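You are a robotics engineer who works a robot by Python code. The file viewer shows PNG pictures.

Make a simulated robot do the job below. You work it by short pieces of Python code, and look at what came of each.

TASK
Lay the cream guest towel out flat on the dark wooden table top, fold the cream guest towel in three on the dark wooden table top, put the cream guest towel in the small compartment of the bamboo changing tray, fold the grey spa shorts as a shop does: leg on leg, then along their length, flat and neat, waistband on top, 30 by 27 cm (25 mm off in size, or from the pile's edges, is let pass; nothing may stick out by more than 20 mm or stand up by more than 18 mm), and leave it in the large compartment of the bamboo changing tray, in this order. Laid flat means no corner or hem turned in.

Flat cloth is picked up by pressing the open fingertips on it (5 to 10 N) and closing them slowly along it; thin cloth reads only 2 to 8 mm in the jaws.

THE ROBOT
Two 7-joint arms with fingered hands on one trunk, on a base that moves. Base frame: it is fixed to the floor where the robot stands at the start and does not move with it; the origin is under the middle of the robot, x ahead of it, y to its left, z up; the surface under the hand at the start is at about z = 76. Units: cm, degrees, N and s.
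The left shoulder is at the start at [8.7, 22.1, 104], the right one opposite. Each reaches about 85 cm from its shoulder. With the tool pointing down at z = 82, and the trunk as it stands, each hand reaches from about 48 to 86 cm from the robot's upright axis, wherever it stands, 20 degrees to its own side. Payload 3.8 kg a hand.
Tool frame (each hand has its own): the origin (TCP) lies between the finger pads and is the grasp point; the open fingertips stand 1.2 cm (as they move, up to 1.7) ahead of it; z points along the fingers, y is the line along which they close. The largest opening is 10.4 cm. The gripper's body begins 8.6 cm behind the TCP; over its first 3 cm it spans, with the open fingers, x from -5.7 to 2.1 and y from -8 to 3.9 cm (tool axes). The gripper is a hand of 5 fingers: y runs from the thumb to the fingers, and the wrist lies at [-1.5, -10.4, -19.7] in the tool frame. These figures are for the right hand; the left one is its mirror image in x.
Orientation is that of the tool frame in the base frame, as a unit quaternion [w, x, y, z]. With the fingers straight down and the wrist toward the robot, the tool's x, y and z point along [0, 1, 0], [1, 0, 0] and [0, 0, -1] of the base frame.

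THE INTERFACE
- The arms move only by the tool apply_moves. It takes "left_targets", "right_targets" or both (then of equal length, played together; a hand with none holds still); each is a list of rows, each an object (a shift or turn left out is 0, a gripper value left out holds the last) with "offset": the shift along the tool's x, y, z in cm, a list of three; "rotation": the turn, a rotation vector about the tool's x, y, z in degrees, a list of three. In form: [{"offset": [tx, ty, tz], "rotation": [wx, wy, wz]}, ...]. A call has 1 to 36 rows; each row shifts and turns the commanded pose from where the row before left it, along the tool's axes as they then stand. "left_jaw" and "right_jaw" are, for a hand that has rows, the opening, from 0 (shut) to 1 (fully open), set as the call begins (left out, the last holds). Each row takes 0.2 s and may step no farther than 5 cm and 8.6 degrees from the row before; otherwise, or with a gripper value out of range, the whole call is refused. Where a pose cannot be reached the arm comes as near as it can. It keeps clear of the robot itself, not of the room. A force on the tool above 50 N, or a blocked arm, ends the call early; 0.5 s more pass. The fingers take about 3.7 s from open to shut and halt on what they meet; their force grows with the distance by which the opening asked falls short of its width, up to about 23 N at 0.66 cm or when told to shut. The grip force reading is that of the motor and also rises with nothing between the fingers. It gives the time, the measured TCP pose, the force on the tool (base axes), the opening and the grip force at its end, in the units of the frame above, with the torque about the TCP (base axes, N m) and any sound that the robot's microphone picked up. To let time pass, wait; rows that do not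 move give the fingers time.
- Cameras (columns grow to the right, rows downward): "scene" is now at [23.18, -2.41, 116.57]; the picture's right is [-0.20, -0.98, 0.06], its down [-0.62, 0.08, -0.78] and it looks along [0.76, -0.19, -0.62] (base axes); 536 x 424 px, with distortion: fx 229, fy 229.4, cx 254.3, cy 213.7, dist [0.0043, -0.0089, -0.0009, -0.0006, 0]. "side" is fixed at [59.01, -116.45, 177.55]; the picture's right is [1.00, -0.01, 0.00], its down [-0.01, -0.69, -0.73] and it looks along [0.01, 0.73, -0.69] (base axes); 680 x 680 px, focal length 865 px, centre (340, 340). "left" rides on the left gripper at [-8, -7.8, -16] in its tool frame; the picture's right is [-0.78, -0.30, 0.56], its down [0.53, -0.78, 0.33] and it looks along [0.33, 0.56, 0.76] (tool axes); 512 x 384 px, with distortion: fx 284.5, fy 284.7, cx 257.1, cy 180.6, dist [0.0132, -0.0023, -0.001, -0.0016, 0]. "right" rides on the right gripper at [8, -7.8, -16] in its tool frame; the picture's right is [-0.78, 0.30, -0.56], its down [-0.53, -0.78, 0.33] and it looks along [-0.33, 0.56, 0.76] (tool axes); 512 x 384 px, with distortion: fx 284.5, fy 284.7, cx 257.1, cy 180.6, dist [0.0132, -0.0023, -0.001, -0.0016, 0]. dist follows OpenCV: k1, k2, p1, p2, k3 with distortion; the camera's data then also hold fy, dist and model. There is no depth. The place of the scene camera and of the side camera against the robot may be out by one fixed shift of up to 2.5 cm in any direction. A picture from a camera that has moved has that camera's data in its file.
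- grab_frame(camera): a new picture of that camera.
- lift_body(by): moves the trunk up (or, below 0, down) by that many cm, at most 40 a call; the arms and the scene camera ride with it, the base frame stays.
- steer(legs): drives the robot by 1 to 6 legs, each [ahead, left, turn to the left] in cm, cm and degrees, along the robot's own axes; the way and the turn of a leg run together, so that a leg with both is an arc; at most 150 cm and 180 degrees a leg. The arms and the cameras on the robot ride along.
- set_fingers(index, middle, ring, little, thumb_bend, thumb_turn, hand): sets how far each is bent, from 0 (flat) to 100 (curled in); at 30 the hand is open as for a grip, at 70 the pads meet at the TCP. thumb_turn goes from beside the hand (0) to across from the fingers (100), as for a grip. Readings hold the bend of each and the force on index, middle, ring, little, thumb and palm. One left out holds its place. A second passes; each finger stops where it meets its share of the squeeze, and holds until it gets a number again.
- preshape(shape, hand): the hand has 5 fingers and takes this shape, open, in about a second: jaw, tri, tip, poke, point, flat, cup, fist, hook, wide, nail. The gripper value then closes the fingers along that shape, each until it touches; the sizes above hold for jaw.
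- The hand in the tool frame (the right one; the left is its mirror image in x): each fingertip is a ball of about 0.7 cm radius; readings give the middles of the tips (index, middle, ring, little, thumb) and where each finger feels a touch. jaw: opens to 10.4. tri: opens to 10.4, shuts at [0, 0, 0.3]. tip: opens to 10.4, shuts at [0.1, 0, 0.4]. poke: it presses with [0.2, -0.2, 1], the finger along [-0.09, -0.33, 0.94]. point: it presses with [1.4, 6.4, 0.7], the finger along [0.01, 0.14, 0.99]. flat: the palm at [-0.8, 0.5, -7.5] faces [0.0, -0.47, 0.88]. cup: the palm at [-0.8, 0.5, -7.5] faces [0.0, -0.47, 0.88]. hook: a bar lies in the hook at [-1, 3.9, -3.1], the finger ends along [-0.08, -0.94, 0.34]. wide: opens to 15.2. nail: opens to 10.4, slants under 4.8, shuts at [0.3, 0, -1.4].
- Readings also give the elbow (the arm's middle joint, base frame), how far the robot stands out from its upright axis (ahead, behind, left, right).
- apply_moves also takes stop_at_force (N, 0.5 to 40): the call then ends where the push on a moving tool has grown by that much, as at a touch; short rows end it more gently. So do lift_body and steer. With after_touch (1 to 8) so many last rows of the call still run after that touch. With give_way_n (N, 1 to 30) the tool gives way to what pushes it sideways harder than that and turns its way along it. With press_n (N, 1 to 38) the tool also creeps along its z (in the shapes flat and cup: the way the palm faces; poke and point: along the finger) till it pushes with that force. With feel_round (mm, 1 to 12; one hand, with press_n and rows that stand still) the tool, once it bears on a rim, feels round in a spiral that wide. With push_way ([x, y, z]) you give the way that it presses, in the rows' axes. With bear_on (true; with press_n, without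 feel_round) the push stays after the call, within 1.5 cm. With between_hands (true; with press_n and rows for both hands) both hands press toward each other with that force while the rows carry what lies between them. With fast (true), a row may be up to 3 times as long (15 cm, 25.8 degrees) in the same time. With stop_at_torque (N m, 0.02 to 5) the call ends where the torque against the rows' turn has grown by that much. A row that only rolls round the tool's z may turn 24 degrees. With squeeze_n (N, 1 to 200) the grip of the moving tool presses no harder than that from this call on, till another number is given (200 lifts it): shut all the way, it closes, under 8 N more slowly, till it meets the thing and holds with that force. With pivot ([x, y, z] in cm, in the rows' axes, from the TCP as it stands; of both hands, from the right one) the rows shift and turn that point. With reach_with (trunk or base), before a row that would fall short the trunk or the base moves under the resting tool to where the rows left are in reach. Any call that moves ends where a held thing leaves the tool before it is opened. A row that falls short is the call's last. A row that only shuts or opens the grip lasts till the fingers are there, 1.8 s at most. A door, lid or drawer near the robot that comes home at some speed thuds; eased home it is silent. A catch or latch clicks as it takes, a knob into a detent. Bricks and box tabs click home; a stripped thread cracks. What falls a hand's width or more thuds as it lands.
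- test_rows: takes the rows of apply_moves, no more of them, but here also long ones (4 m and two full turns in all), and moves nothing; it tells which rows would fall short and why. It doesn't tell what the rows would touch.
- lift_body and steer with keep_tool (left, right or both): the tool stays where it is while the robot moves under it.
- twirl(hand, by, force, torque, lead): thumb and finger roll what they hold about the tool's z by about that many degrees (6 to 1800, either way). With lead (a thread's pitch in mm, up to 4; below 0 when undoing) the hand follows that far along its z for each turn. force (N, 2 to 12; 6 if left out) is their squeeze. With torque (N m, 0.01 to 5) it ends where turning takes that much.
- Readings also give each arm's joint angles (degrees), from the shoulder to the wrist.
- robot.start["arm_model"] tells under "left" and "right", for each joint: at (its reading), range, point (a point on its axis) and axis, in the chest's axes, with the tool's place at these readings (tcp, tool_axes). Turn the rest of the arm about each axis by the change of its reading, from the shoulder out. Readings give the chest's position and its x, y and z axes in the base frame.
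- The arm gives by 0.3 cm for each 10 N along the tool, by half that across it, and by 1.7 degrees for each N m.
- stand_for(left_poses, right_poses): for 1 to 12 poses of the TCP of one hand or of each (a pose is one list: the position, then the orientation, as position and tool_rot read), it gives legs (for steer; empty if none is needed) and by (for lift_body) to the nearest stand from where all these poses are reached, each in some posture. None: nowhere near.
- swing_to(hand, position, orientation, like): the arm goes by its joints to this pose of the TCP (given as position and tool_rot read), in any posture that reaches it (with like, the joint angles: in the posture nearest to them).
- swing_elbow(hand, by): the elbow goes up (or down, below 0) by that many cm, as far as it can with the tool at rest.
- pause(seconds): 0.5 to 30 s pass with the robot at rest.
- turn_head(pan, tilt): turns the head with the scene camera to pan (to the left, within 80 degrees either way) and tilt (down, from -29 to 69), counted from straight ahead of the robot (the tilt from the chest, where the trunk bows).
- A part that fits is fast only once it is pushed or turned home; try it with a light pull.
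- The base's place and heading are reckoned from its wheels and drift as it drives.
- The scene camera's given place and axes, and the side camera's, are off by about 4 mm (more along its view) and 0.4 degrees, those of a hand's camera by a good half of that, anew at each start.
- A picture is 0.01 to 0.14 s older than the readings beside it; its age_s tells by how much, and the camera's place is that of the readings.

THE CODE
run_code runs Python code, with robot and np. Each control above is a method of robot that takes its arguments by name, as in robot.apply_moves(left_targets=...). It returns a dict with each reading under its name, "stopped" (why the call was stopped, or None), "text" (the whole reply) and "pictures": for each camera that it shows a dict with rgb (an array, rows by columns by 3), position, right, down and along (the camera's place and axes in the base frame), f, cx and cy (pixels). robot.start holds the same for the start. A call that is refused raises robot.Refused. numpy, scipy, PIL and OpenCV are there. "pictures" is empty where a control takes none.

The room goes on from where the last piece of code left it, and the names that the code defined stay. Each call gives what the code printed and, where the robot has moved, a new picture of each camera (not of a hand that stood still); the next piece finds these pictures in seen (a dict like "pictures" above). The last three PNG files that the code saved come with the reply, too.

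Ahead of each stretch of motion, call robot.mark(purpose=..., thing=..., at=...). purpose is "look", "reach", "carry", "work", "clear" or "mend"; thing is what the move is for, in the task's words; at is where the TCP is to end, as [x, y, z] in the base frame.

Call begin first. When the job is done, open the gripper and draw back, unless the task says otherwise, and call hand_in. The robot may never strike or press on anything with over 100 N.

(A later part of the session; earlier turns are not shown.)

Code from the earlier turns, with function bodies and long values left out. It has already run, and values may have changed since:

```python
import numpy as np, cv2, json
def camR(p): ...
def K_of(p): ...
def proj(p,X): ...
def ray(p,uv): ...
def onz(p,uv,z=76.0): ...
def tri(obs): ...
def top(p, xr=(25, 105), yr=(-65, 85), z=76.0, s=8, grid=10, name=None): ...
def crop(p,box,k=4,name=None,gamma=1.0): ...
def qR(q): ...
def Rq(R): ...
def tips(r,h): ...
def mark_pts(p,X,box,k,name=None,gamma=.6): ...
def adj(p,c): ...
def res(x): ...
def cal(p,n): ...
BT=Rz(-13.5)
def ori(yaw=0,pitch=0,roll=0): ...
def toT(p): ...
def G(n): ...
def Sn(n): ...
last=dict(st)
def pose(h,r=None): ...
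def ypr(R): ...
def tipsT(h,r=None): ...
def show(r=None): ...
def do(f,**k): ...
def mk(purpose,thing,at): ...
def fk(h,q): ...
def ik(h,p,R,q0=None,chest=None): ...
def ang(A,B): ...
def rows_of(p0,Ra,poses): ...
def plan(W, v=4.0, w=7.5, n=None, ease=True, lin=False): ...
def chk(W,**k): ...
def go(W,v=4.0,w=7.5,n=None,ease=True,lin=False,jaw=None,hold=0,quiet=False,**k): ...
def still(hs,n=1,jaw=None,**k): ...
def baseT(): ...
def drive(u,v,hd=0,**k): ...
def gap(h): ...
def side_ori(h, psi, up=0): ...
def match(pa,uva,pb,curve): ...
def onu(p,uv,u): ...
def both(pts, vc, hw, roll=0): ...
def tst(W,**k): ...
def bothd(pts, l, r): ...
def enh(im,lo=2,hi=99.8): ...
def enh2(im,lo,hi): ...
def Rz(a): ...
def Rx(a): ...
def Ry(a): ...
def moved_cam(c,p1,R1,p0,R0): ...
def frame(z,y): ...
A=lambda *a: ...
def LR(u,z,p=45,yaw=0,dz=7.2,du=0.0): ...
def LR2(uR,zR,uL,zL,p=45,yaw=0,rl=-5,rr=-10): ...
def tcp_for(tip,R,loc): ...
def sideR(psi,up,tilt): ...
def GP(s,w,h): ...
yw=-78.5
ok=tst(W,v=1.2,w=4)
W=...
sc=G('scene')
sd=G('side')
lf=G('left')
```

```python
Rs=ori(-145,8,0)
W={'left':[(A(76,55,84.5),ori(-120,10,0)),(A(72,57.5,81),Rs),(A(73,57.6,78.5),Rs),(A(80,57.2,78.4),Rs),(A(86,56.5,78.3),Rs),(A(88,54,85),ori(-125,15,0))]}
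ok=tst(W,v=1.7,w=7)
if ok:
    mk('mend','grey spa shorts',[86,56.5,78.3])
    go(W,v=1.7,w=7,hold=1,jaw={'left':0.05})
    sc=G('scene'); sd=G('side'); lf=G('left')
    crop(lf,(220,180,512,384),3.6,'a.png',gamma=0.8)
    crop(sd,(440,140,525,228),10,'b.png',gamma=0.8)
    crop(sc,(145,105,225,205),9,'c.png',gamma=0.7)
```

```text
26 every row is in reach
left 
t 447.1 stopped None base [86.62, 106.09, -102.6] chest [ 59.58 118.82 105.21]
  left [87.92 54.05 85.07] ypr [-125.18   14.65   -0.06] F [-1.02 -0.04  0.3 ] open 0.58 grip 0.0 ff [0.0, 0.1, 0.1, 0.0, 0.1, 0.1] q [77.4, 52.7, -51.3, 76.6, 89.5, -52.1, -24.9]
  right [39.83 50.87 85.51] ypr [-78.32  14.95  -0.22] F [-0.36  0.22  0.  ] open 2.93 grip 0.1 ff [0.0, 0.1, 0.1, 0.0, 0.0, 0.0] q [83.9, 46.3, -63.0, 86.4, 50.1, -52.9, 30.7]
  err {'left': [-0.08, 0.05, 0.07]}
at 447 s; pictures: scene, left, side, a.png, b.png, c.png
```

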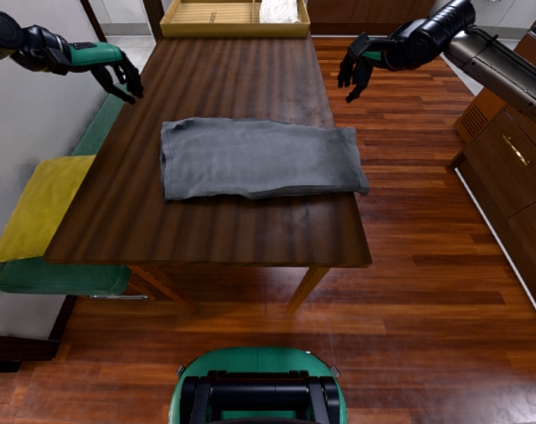

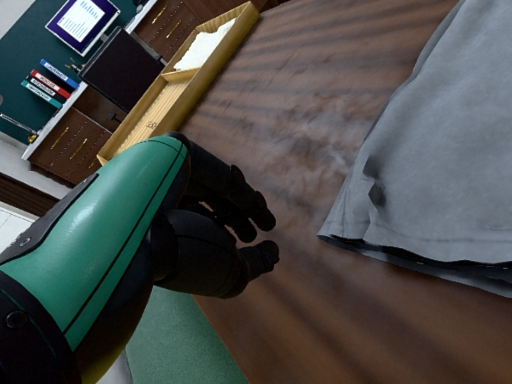

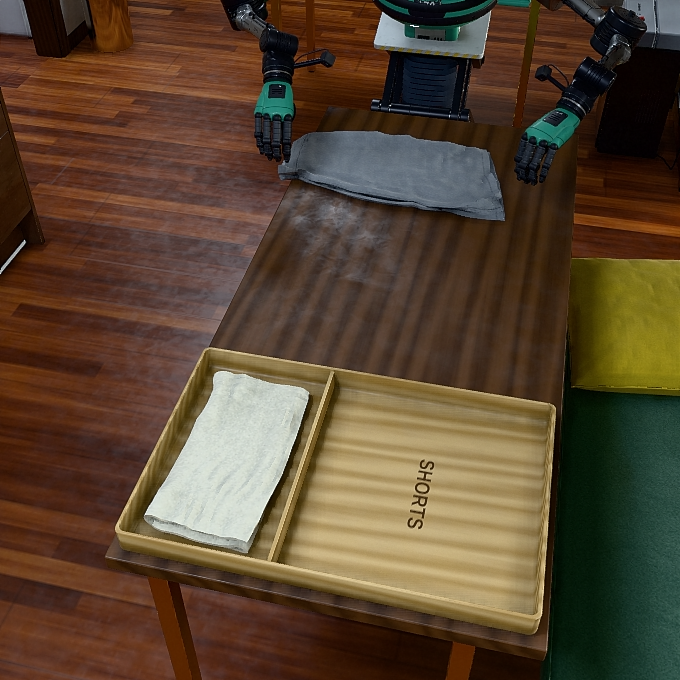

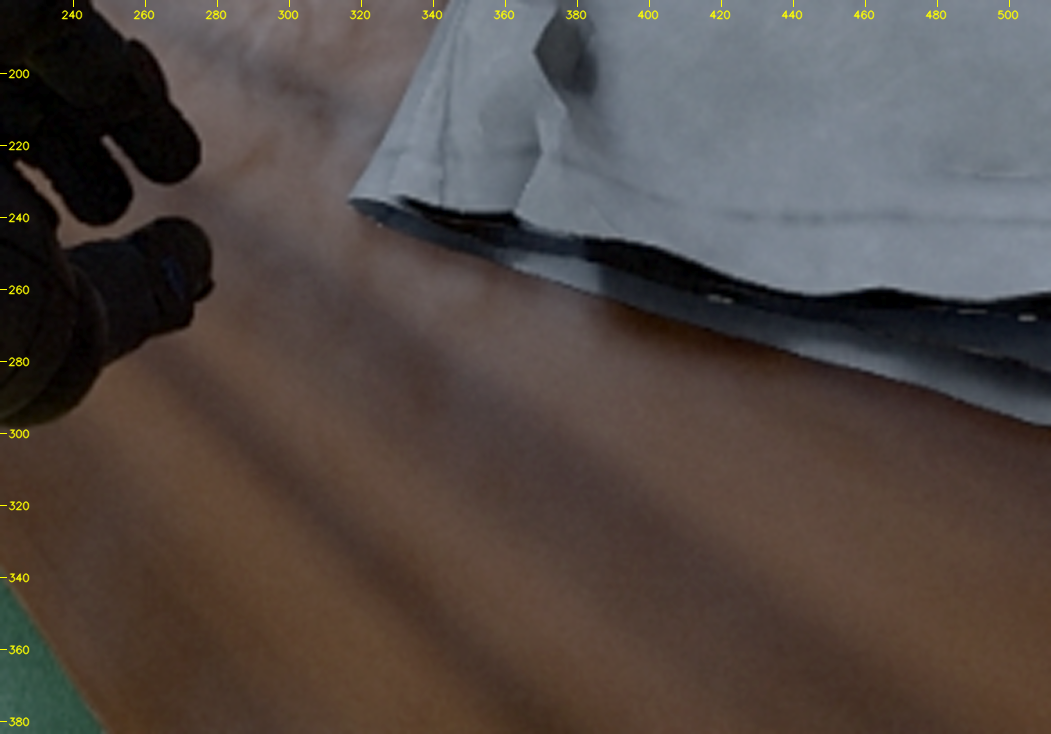

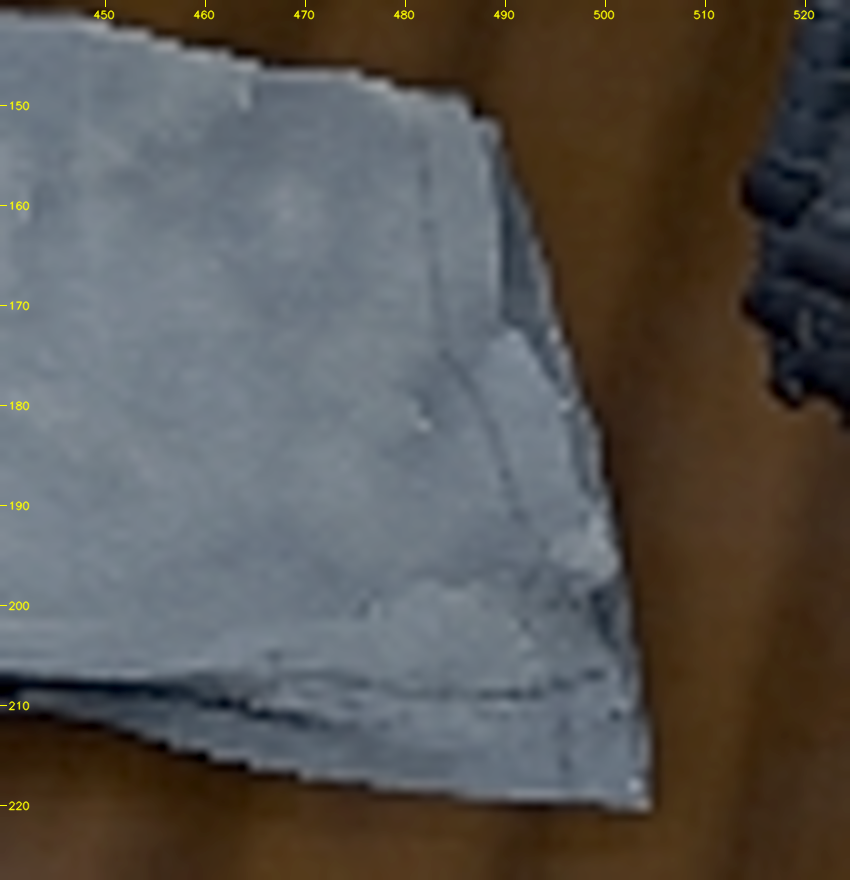

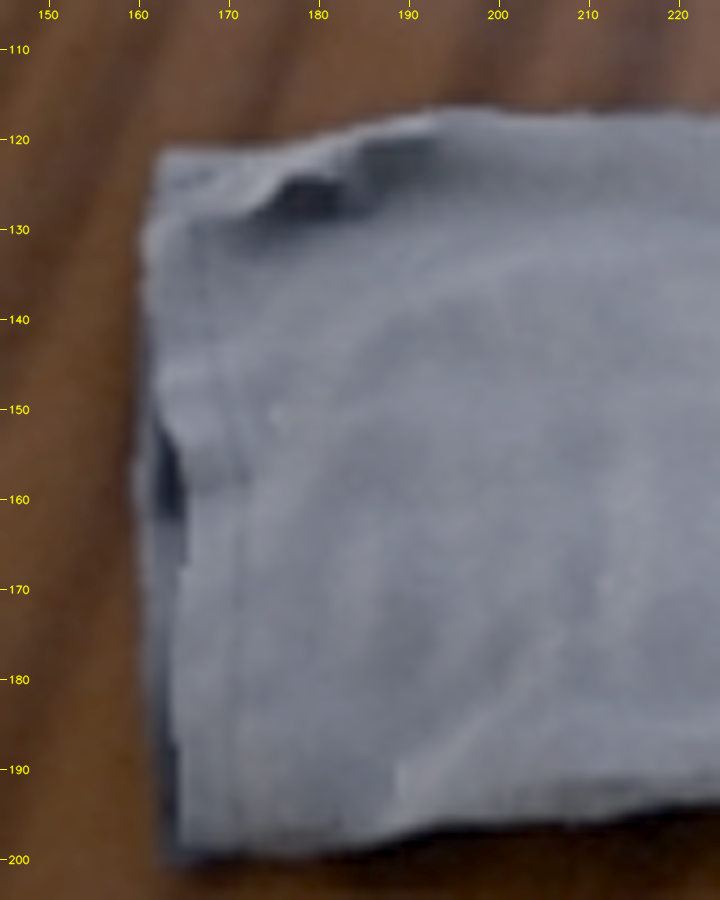

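```python
crop(lf,(300,100,440,260),6,'a.png',gamma=0.8)
print('ridge',tri([(sc,(178,123.5)),(lf,(368,193))]))
print('ridge2',tri([(sc,(188,120)),(lf,(368,168))]))
print('HB',tri([(sc,(162.5,121)),(lf,(317,236))]))
print('hem wave',tri([(sc,(164,154)),(lf,(468,260))]))
top(sc,(25,95),(40,90),77.3,14,5,'b.png')
top(sd,(25,95),(40,90),77.3,14,5,'c.png')
```

```text
ridge (array([79.84, 54.46, 77.99]), [array([-0.4,  0.9]), array([-1.7, -2.6])])
ridge2 (array([77.53, 53.14, 78.02]), [array([-0.4,  1.1]), array([-1.9, -2.7])])
HB (array([84.99, 51.21, 76.43]), [array([-0.3,  0.5]), array([-0.8, -1.5])])
hem wave (array([81.91, 62.6 , 75.99]), [array([ 0.8, -0.9]), array([2.4, 4.1])])
at 447 s; pictures: a.png, b.png, c.png
```

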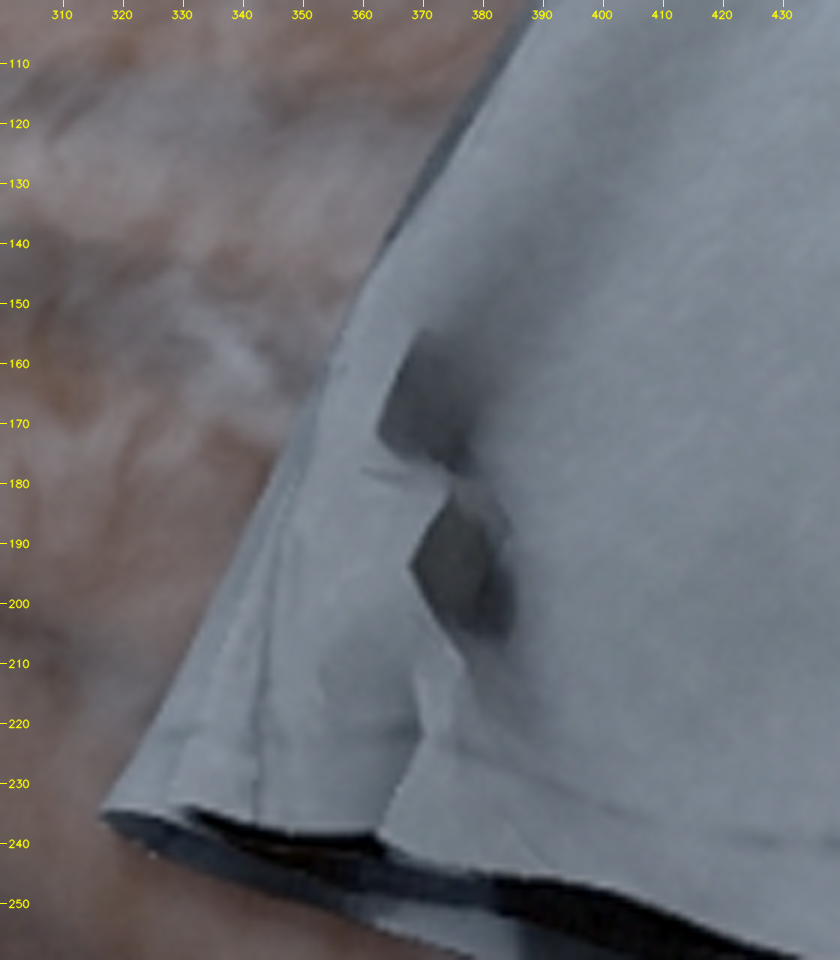

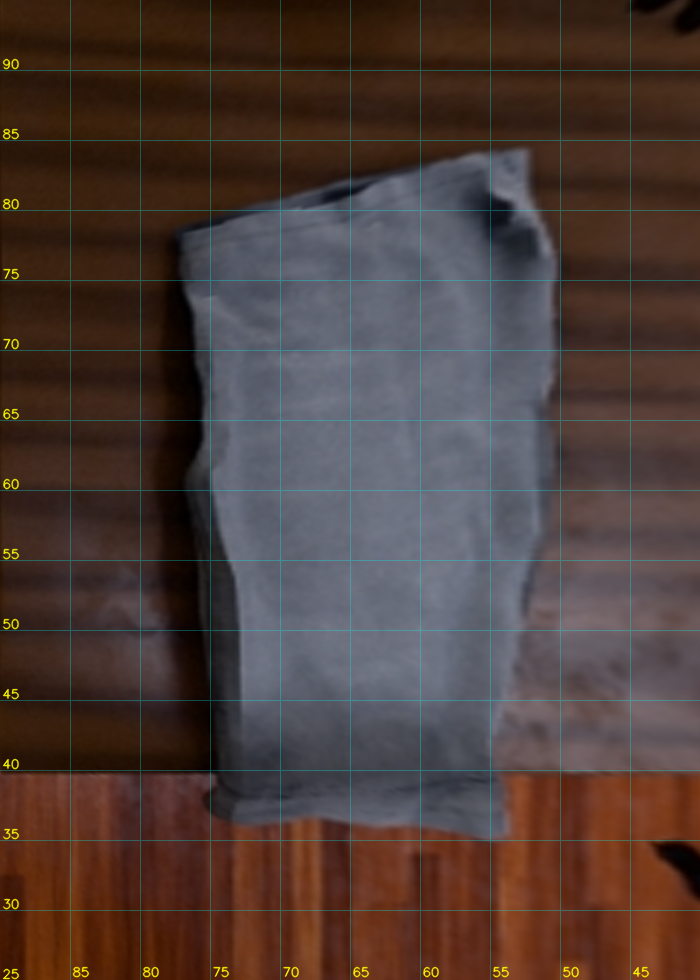

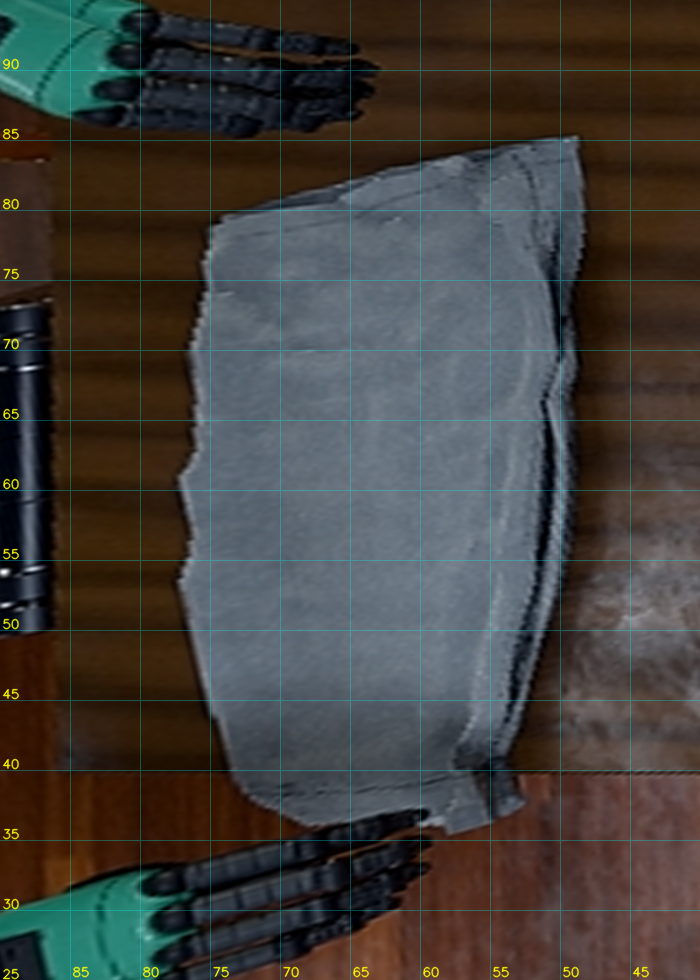

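```python
W={'left':[(A(80,71,92),ori(-90,35,0))],'right':[(A(40,71,92),ori(-90,35,0))]}
ok=tst(W,v=3,w=6)
if ok:
    mk('reach','grey spa shorts',[40,62,92])
    go(W,v=3,w=6,jaw={'left':0.55,'right':0.55})
    print(last['stands out'],baseT())
    do(robot.steer,legs=[[-10,-17,0],[0,-73,89],[-9,-30,10]])
    print(baseT(),last['stopped']); show()
    sc=G('scene'); sd=G('side')
    top(sc,(25,95),(40,90),77.3,14,5,'b.png')
    crop(sc,(190,60,370,240),5.5,'a.png',gamma=0.7)
```

```text
10 left hand would fall short: row 10 (row 10: joint 4 at its end (1 is at the shoulder); short by 0.6 cm and 1.0 degrees; the last pose is in reach with the trunk moved by 5.0 cm; with reach_with the robot looks for a place from which the rows are in reach)
right hand would fall short: row 10 (row 10: joint 4 at its end (1 is at the shoulder); short by 1.1 cm and 1.0 degrees; the last pose is in reach with the trunk moved by 5.0 cm; with reach_with the robot looks for a place from which the rows are in reach)
left
at 447 s; pictures: scene, side
```

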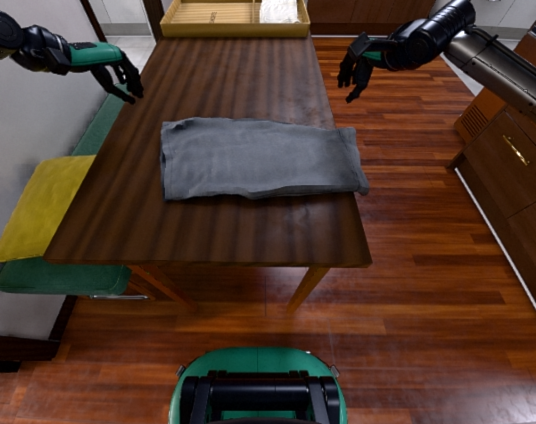

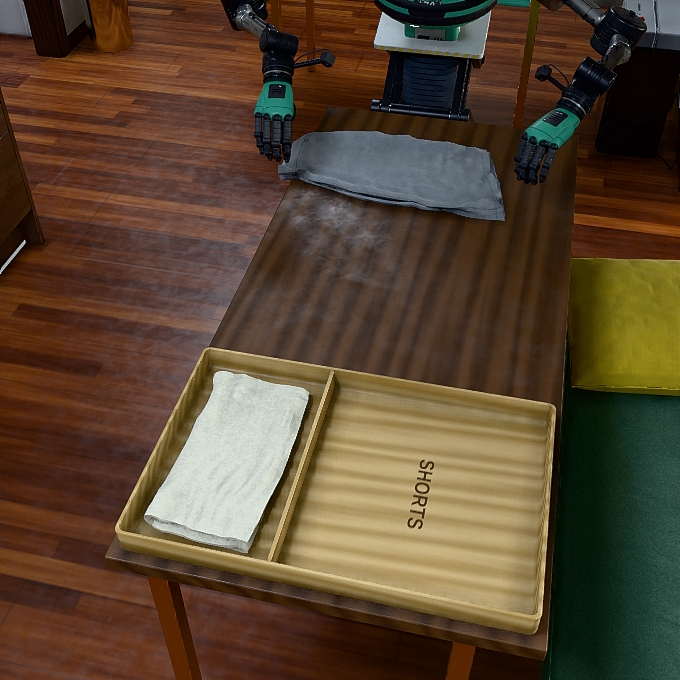

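```python
W={'left':[(A(80,67.5,89),ori(-90,35,0))],'right':[(A(40,67.5,89),ori(-90,35,0))]}
ok=tst(W,v=3,w=6)
if ok:
    mk('reach','grey spa shorts',[40,62,89])
    go(W,v=3,w=6,jaw={'left':0.55,'right':0.55})
    print(last['stands out'],baseT())
    do(robot.steer,legs=[[-10,-17,0],[0,-73,89],[-10,-28,10]])
    print(baseT(),last['stopped']); show()
    sc=G('scene'); sd=G('side')
    top(sc,(25,95),(40,90),77.3,14,5,'b.png')
    crop(sc,(170,60,350,240),5.5,'a.png',gamma=0.7)
```

```text
9 every row is in reach
left 
t 449.3 stopped None base [86.62, 106.09, -102.6] chest [ 59.58 118.84 105.24]
  left [79.96 67.42 88.94] ypr [-89.51  35.56  -0.41] F [-2.55 -0.51  0.2 ] open 5.57 grip 0.1 ff [0.1, 0.0, 0.1, 0.0, 0.0, 0.0] q [54.8, 68.8, -48.2, 137.0, 7.2, -64.3, 73.1]
  right [40.03 67.59 89.04] ypr [-90.14  35.11   0.46] F [-0.27 -0.58 -0.2 ] open 5.63 grip 0.2 ff [0.0, 0.1, 0.0, 0.0, 0.0, 0.0] q [65.1, 72.7, -58.8, 138.5, 7.9, -65.5, 78.2]
  err {'left': [-0.04, -0.08, -0.06], 'right': [0.03, 0.09, 0.04]}
[61.0, 35.0, 56.0, 56.0] (array([ 59.46, 123.38,   0.  ]), -89.1)
(array([-13.12,  58.23,   0.  ]), 8.8) None
t 457.2 stopped None base [0.84, 59.68, -4.7] chest [ -8.29  58.54 105.27]
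  left [39.91 85.66 88.96] ypr [ 7.97 35.44 -0.28] F [ 1.   -2.43  0.5 ] open 5.57 grip 0.0 ff [0.0, 0.0, 0.0, 0.1, 0.1, 0.0] q [54.8, 69.0, -48.2, 137.1, 7.4, -64.2, 73.0]
  right [45.17 46.02 89.02] ypr [ 7.36 35.01  0.32] F [ 0.65 -0.56 -0.2 ] open 5.63 grip 0.1 ff [0.0, 0.0, 0.0, 0.1, 0.1, 0.0] q [65.1, 72.6, -58.9, 138.4, 7.9, -65.5, 78.1]
at 457 s; pictures: scene, right, left, side, b.png, a.png
```

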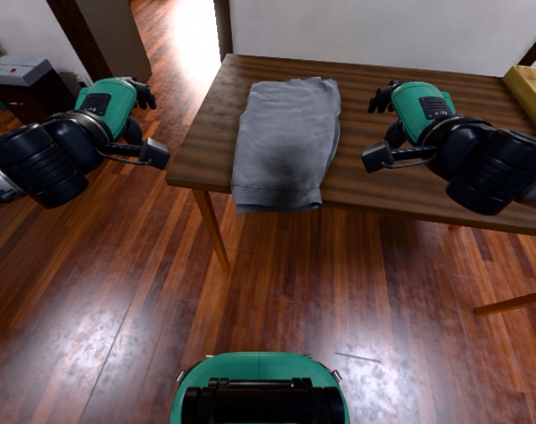

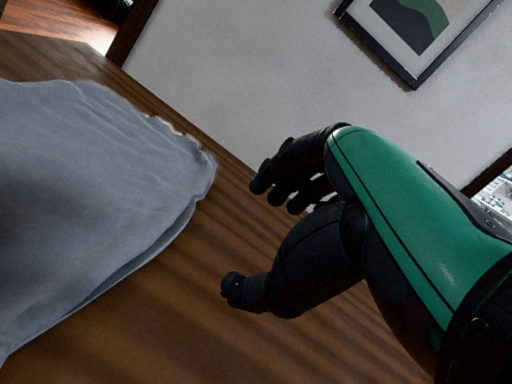

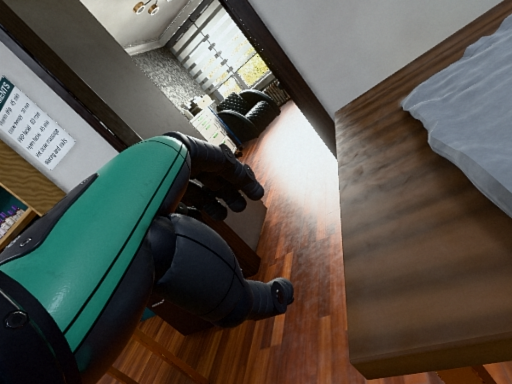

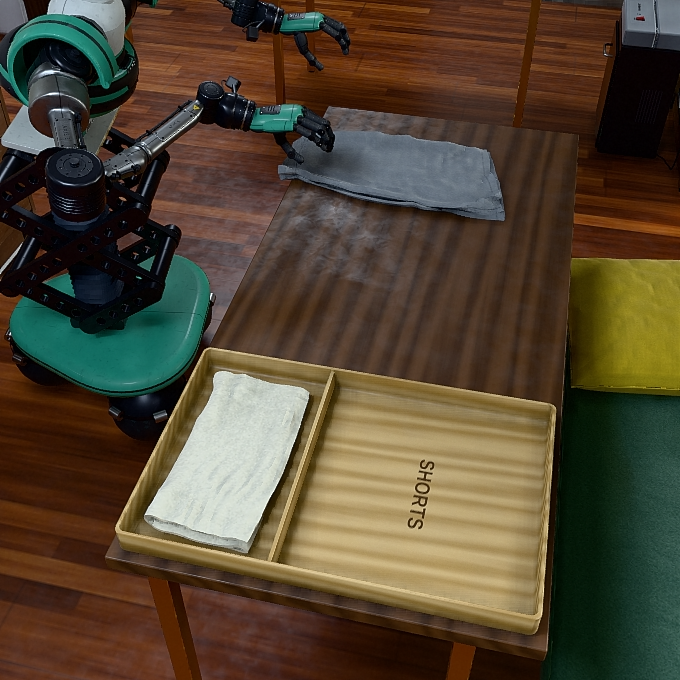

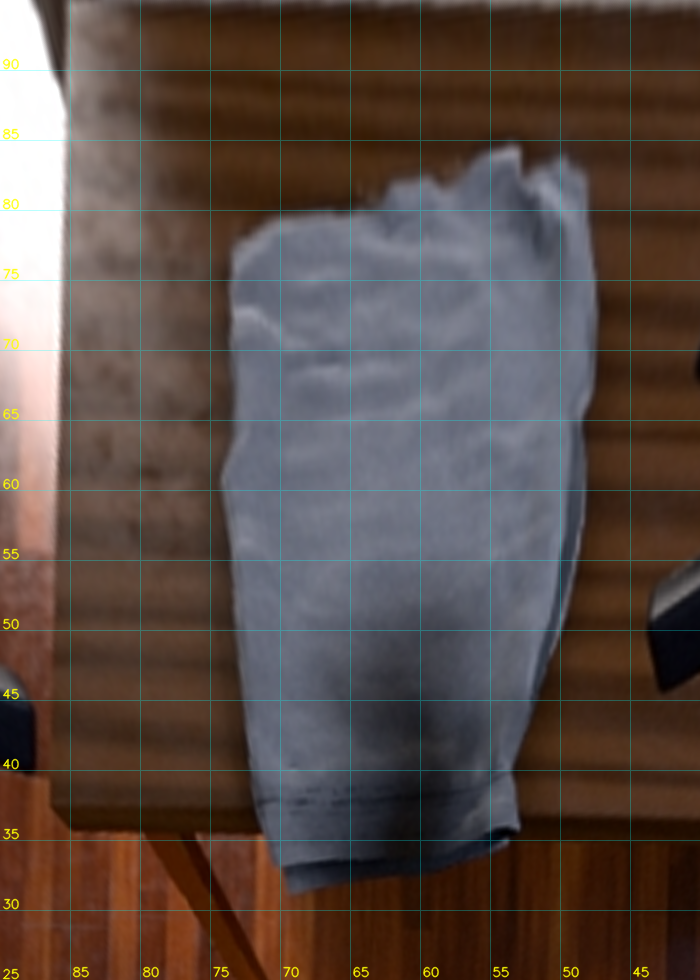

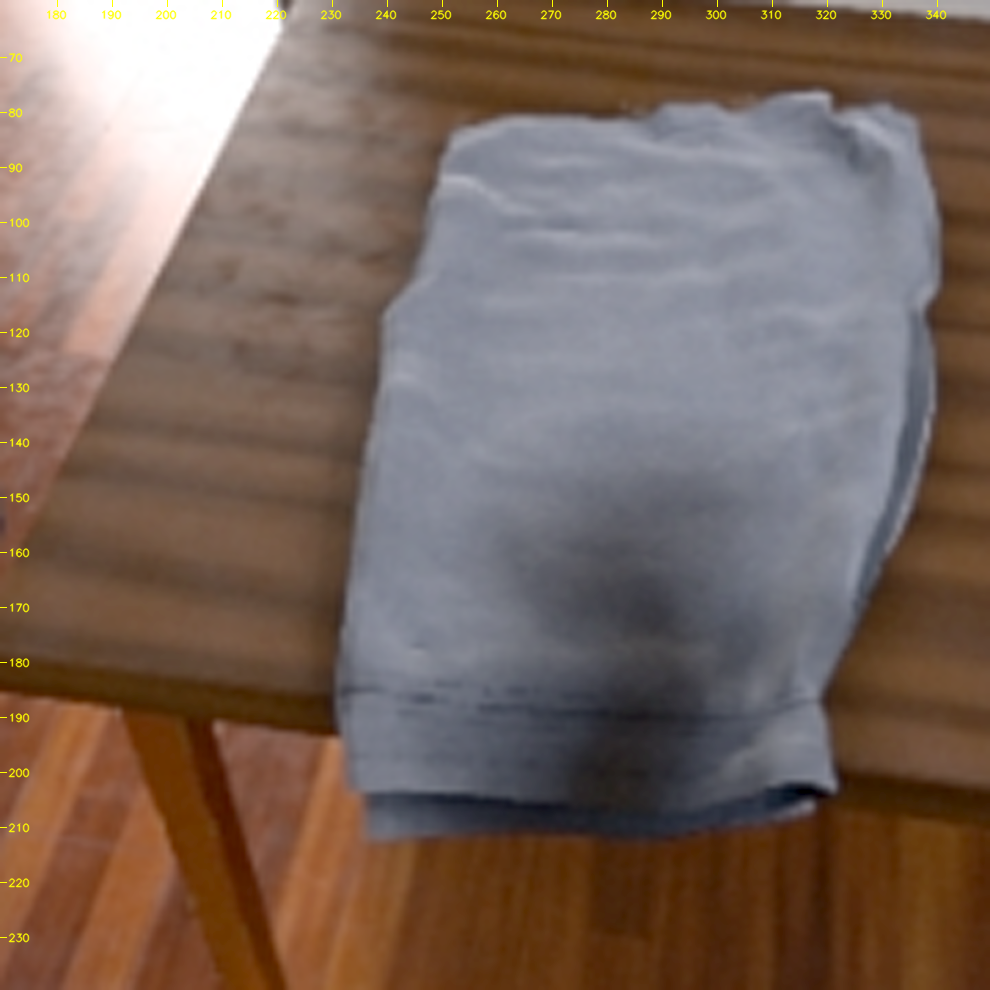

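```python
sc=G('scene'); sd=G('side')
from PIL import Image
Image.fromarray(sc['rgb']).resize((1072,848),Image.LANCZOS).save('sc.png')
Image.fromarray(sd['rgb']).resize((1360,1360),Image.LANCZOS).save('sd.png')
show()
```

```text
t 457.2 stopped None base [0.84, 59.68, -4.7] chest [ -8.29  58.54 105.27]
  left [39.91 85.66 88.96] ypr [ 7.97 35.44 -0.28] F [ 1.   -2.43  0.5 ] open 5.57 grip 0.0 ff [0.0, 0.0, 0.0, 0.1, 0.1, 0.0] q [54.8, 69.0, -48.2, 137.1, 7.4, -64.2, 73.0]
  right [45.17 46.02 89.02] ypr [ 7.36 35.01  0.32] F [ 0.65 -0.56 -0.2 ] open 5.63 grip 0.1 ff [0.0, 0.0, 0.0, 0.1, 0.1, 0.0] q [65.1, 72.6, -58.9, 138.4, 7.9, -65.5, 78.1]
at 457 s; pictures: sc.png, sd.png
```

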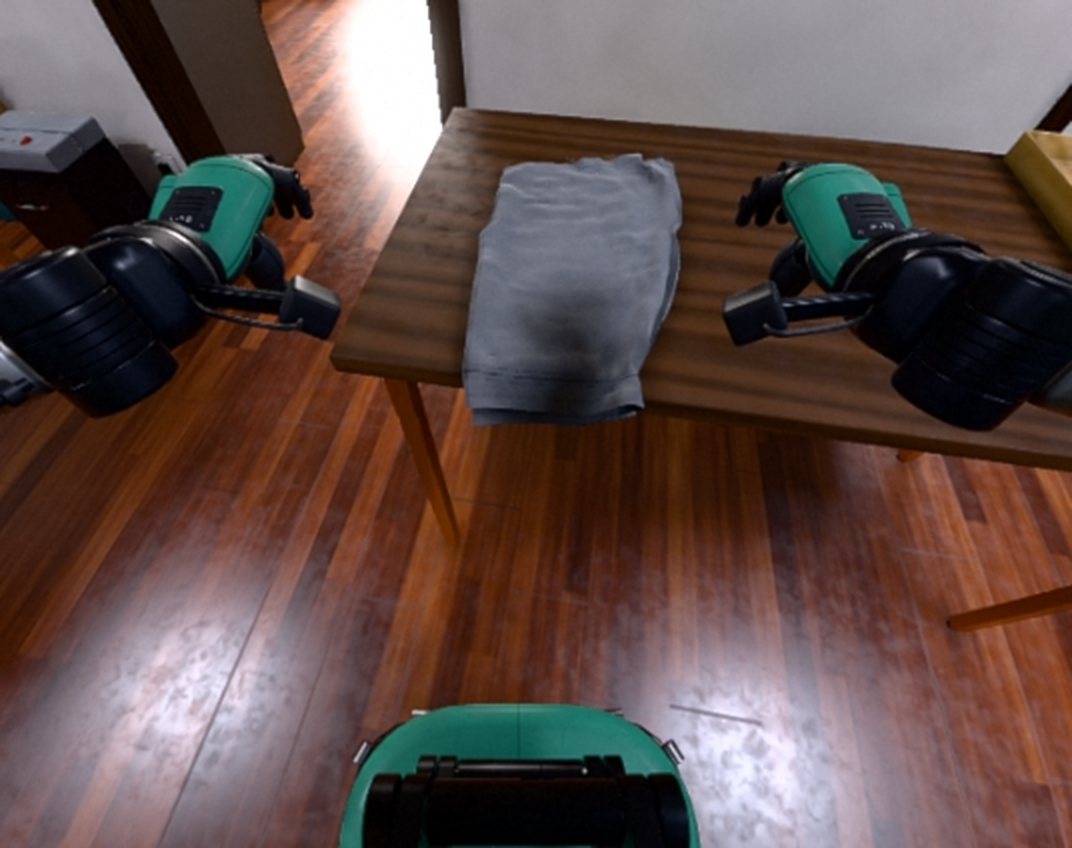

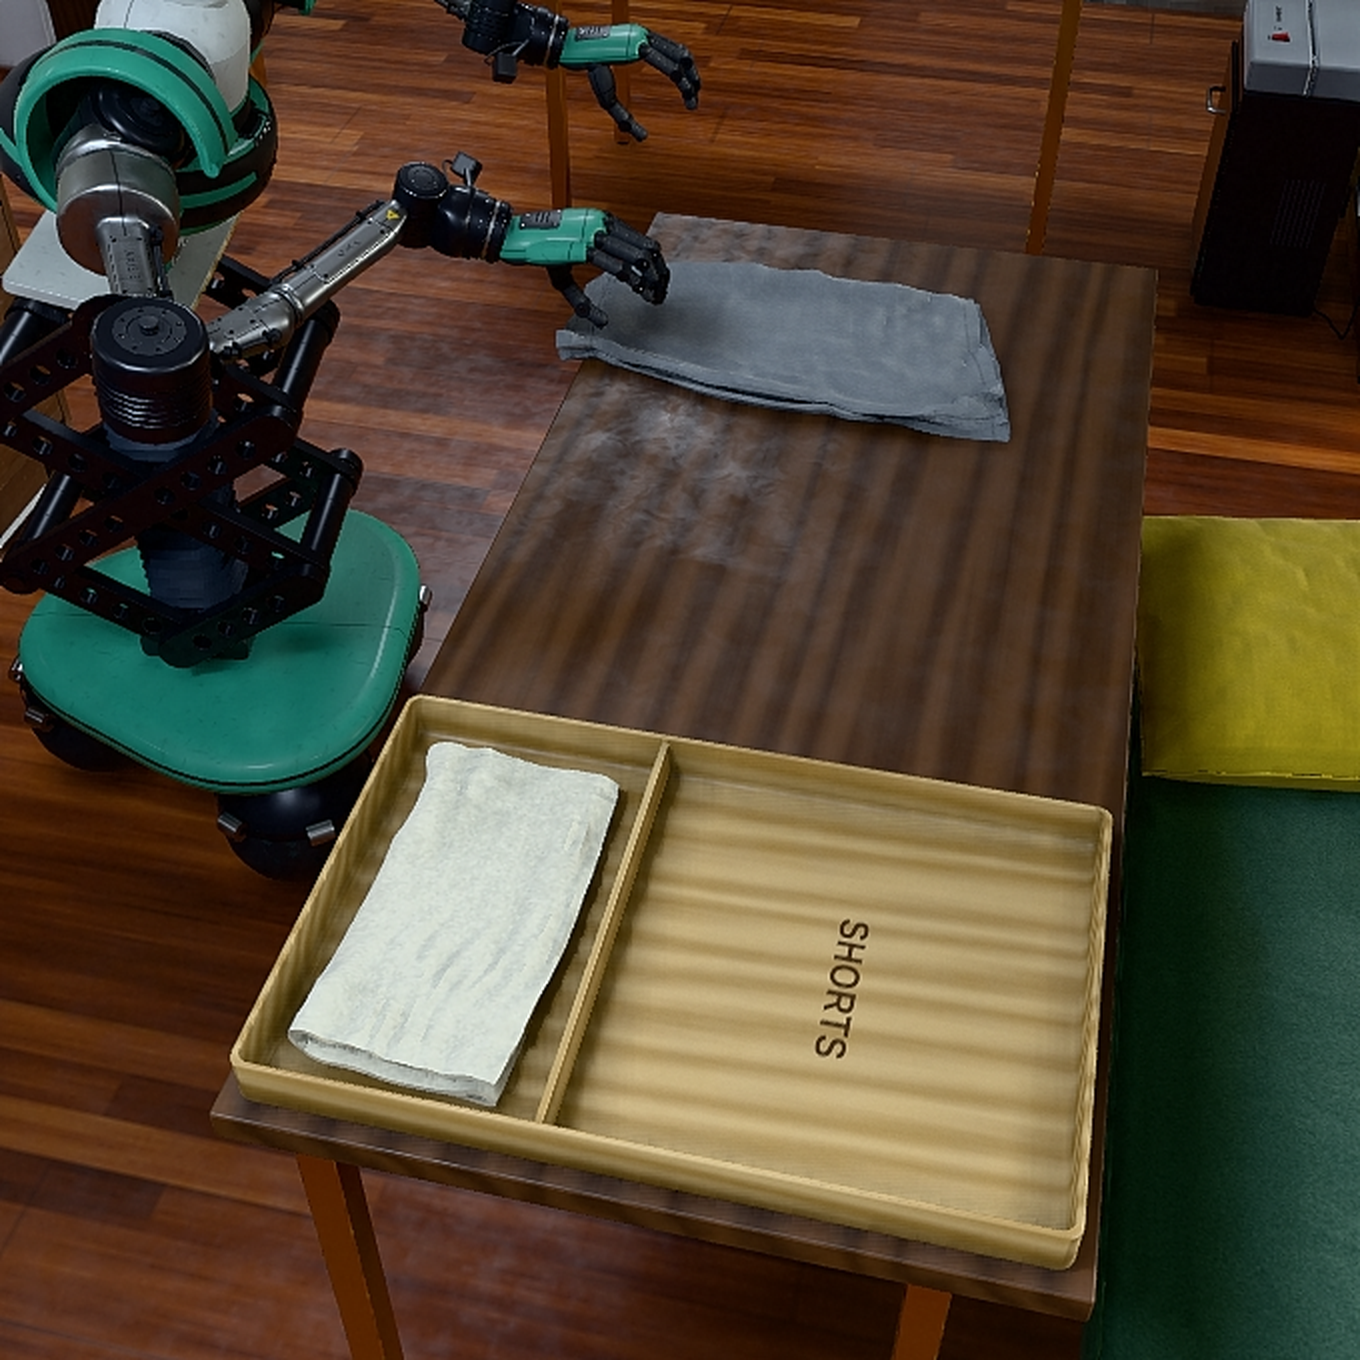

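```python
L=G('left'); Rr=G('right')
im=np.hstack([cv2.resize(L['rgb'],None,fx=2,fy=2,interpolation=cv2.INTER_CUBIC),cv2.resize(Rr['rgb'],None,fx=2,fy=2,interpolation=cv2.INTER_CUBIC)])
Image.fromarray(im).save('hands.png')
a=top(sc,(25,100),(35,90),77.3,12,5); b=top(sd,(25,100),(35,90),77.3,12,5)
Image.fromarray(np.hstack([a,b])).save('tops.png')
crop(sc,(215,65,355,225),7,'scc.png',gamma=0.8)
```

```text
at 457 s; pictures: tops.png, scc.png
```

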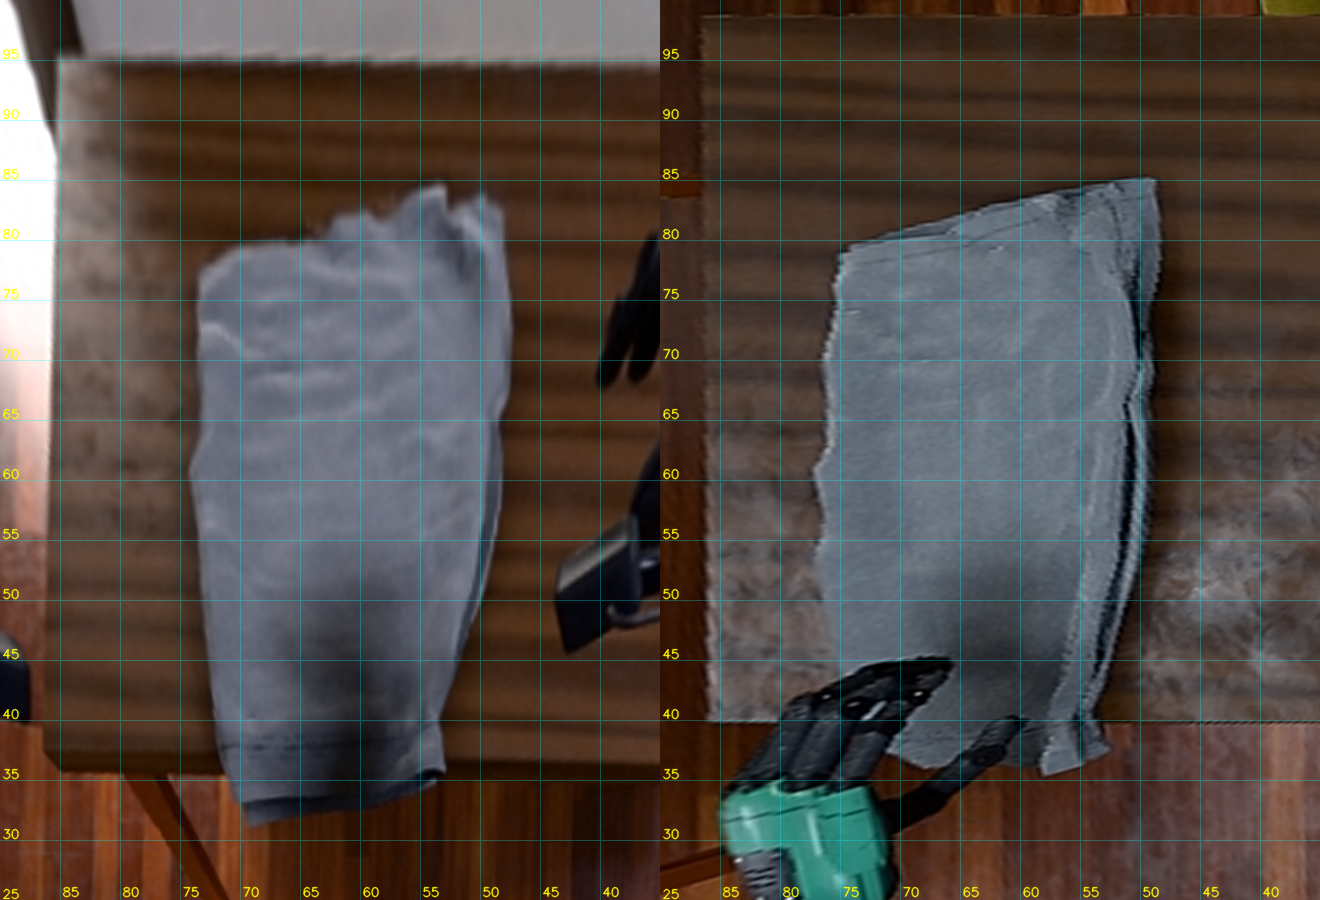

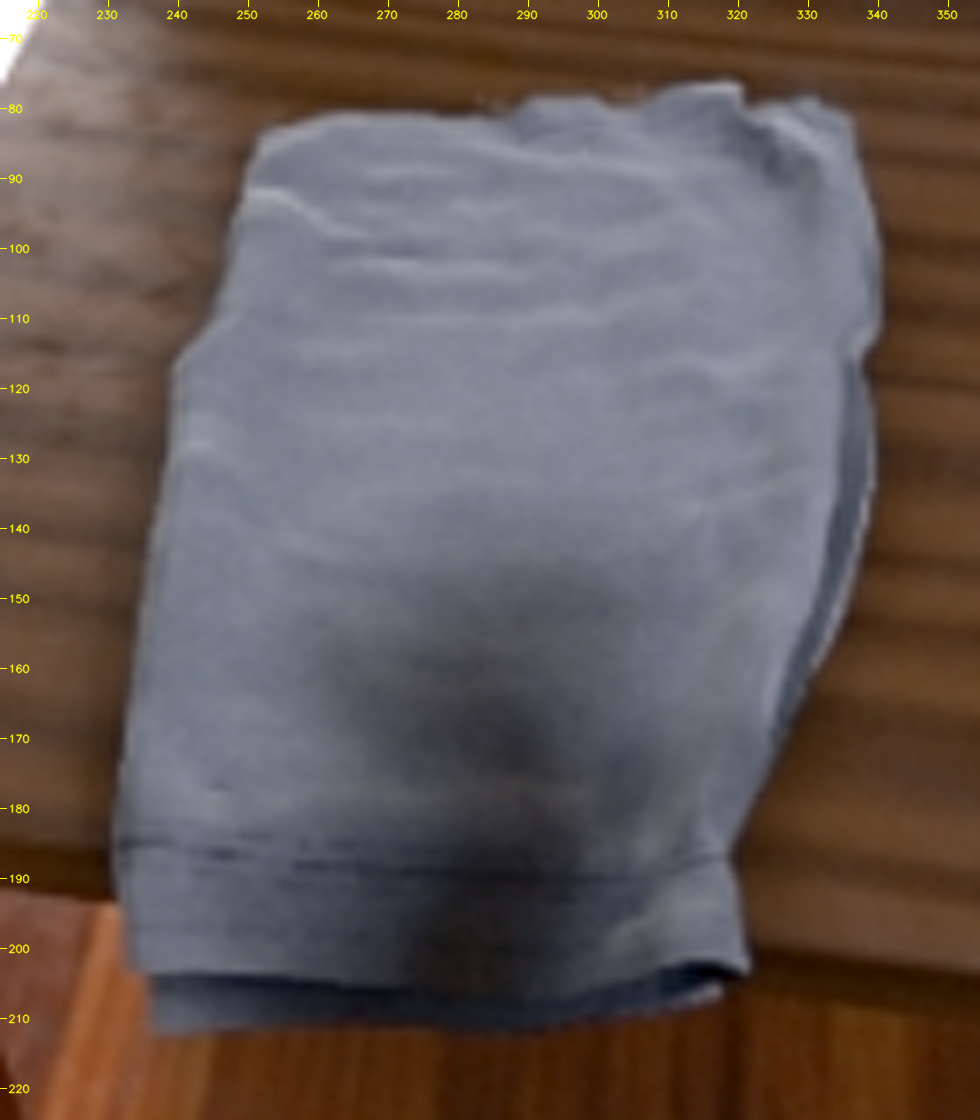

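View hands.png

```text
The path hands.png is not an absolute path, it should start with `/`. Maybe you meant /hands.png?
```

```python
crop(L,(0,0,512,384),2,'l.png',gamma=0.8); crop(Rr,(0,0,512,384),2,'r.png',gamma=0.8)
crop(sd,(260,115,520,235),5,'sdc.png',gamma=0.8)
```

```text
at 457 s; pictures: l.png, r.png, sdc.png
```

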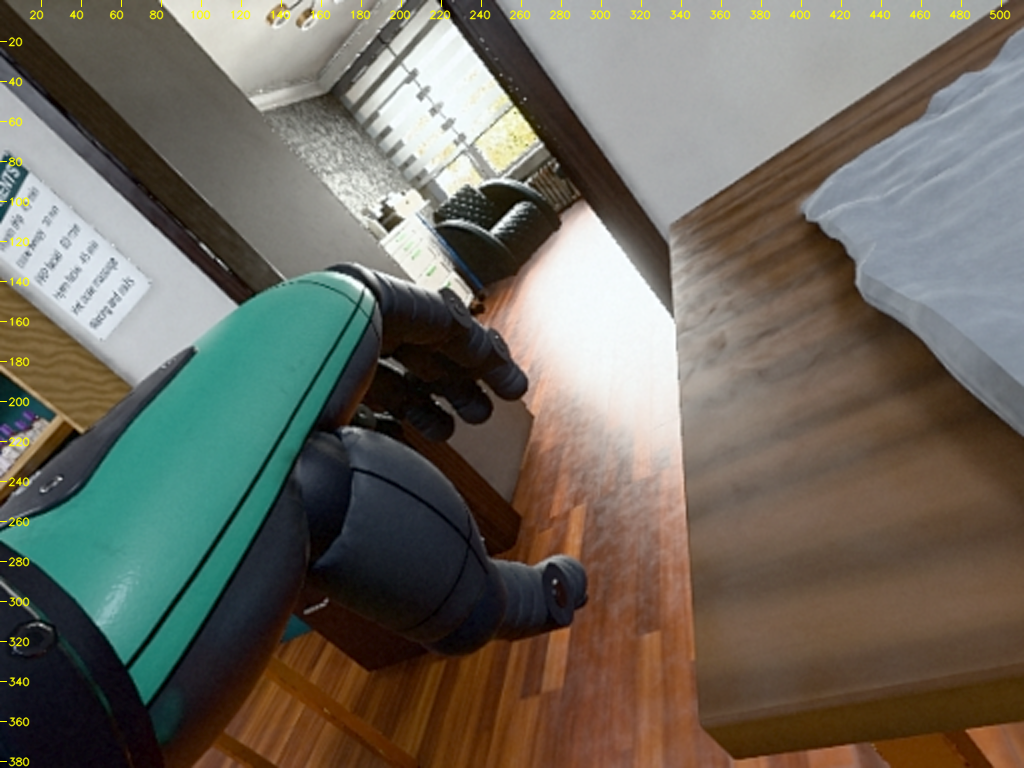

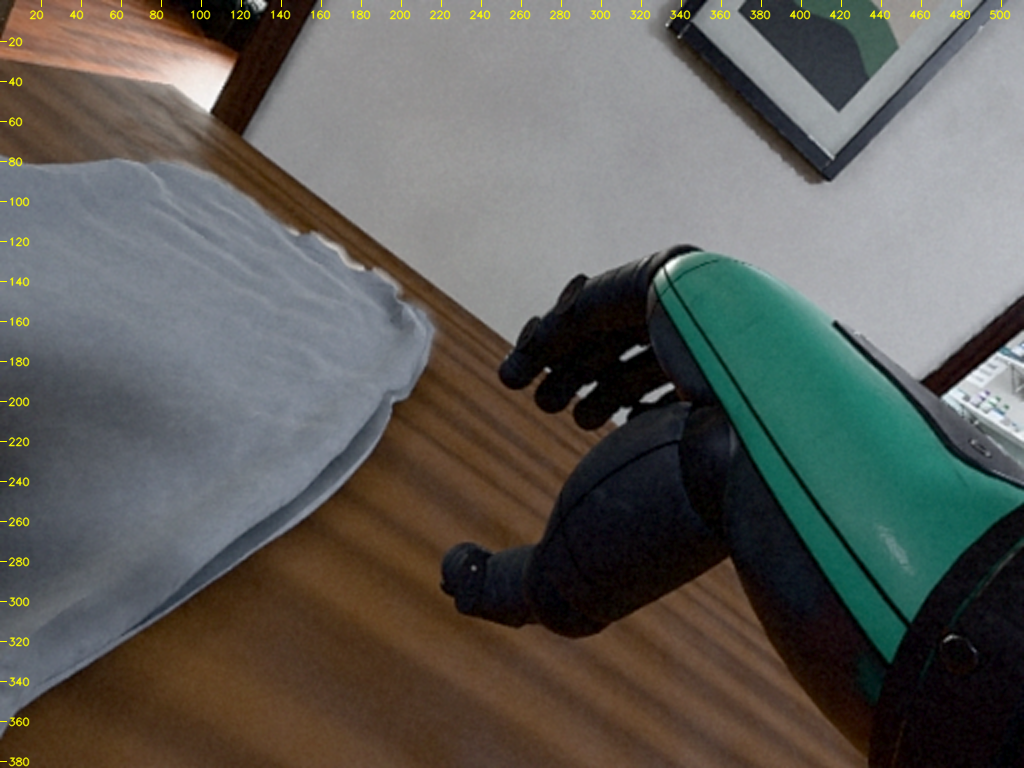

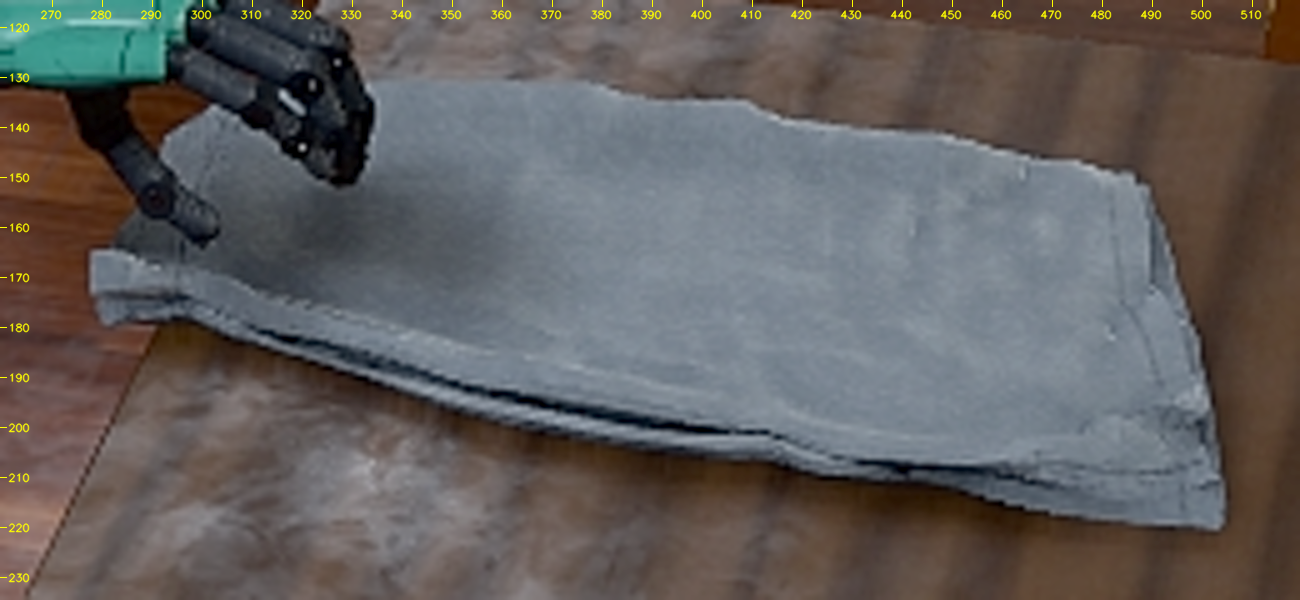

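```python
nrm=np.array([0,-0.47,0.88]); palmL=np.array([0.8,0.5,-7.5])
Rp=ori(2,25,0)
P1=tcp_for((50.5,71.3,83.5),Rp,palmL); print(P1, Rp@nrm)
W={'left':[(P1,Rp)]}
ok=tst({'left':[(P1,Rp),(P1-A(0,0,6.5),Rp)]})
if ok:
    mk('reach','grey spa shorts',P1)
    r=do(robot.preshape,shape='flat',hand='left')
    print(np.round(np.array(r['left_fingertips']),1), np.round(np.array(r['left_fingertips'])@nrm,2), palmL@nrm)
    go(W,v=4)
    print(np.round(tipsT('left'),1), BT.T@np.array(last['left_elbow']))
    sd1=G('side'); crop(sd1,(200,60,520,235),4,'sdc.png',gamma=0.8)
```

```text
[53.24 70.6  76.49] [-0.05 -0.   -1.  ]
10 every row is in reach
left 
[[-1.3  9.4 -2.2]
 [ 1.  10.  -1.3]
 [ 3.2  9.3 -2.1]
 [ 5.4  7.2 -3.2]
 [-4.4  5.4 -4.5]] [-6.3  -5.83 -6.27 -6.21 -6.48] -6.835
t 460.2 stopped None base [0.84, 59.68, -4.7] chest [ -8.26  58.58 105.25]
  left [53.21 70.59 76.48] ypr [ 2.08 24.76  0.18] F [ 0.2 -1.7  0.2] open 0.0 grip 0.1 ff [0.0, 0.0, 0.0, 0.0, 0.0, 0.1] q [64.9, 25.9, -63.2, 94.7, 2.5, -61.2, 61.8]
  right [45.18 46.05 89.01] ypr [ 7.55 35.01  0.26] F [ 0.39 -0.32 -0.4 ] open 5.63 grip 0.0 ff [0.0, 0.0, 0.0, 0.0, 0.0, 0.0] q [65.1, 72.6, -58.8, 138.4, 8.0, -65.5, 78.1]
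  err {'left': [-0.03, -0.0, -0.01]}
[[61.  69.7 82.6]
 [62.  71.8 82.7]
 [60.9 74.2 82.7]
 [58.5 76.3 83. ]
 [56.5 66.7 83.1]] [12.16 94.56 87.3 ]
at 460 s; pictures: scene, left, side, sdc.png
```

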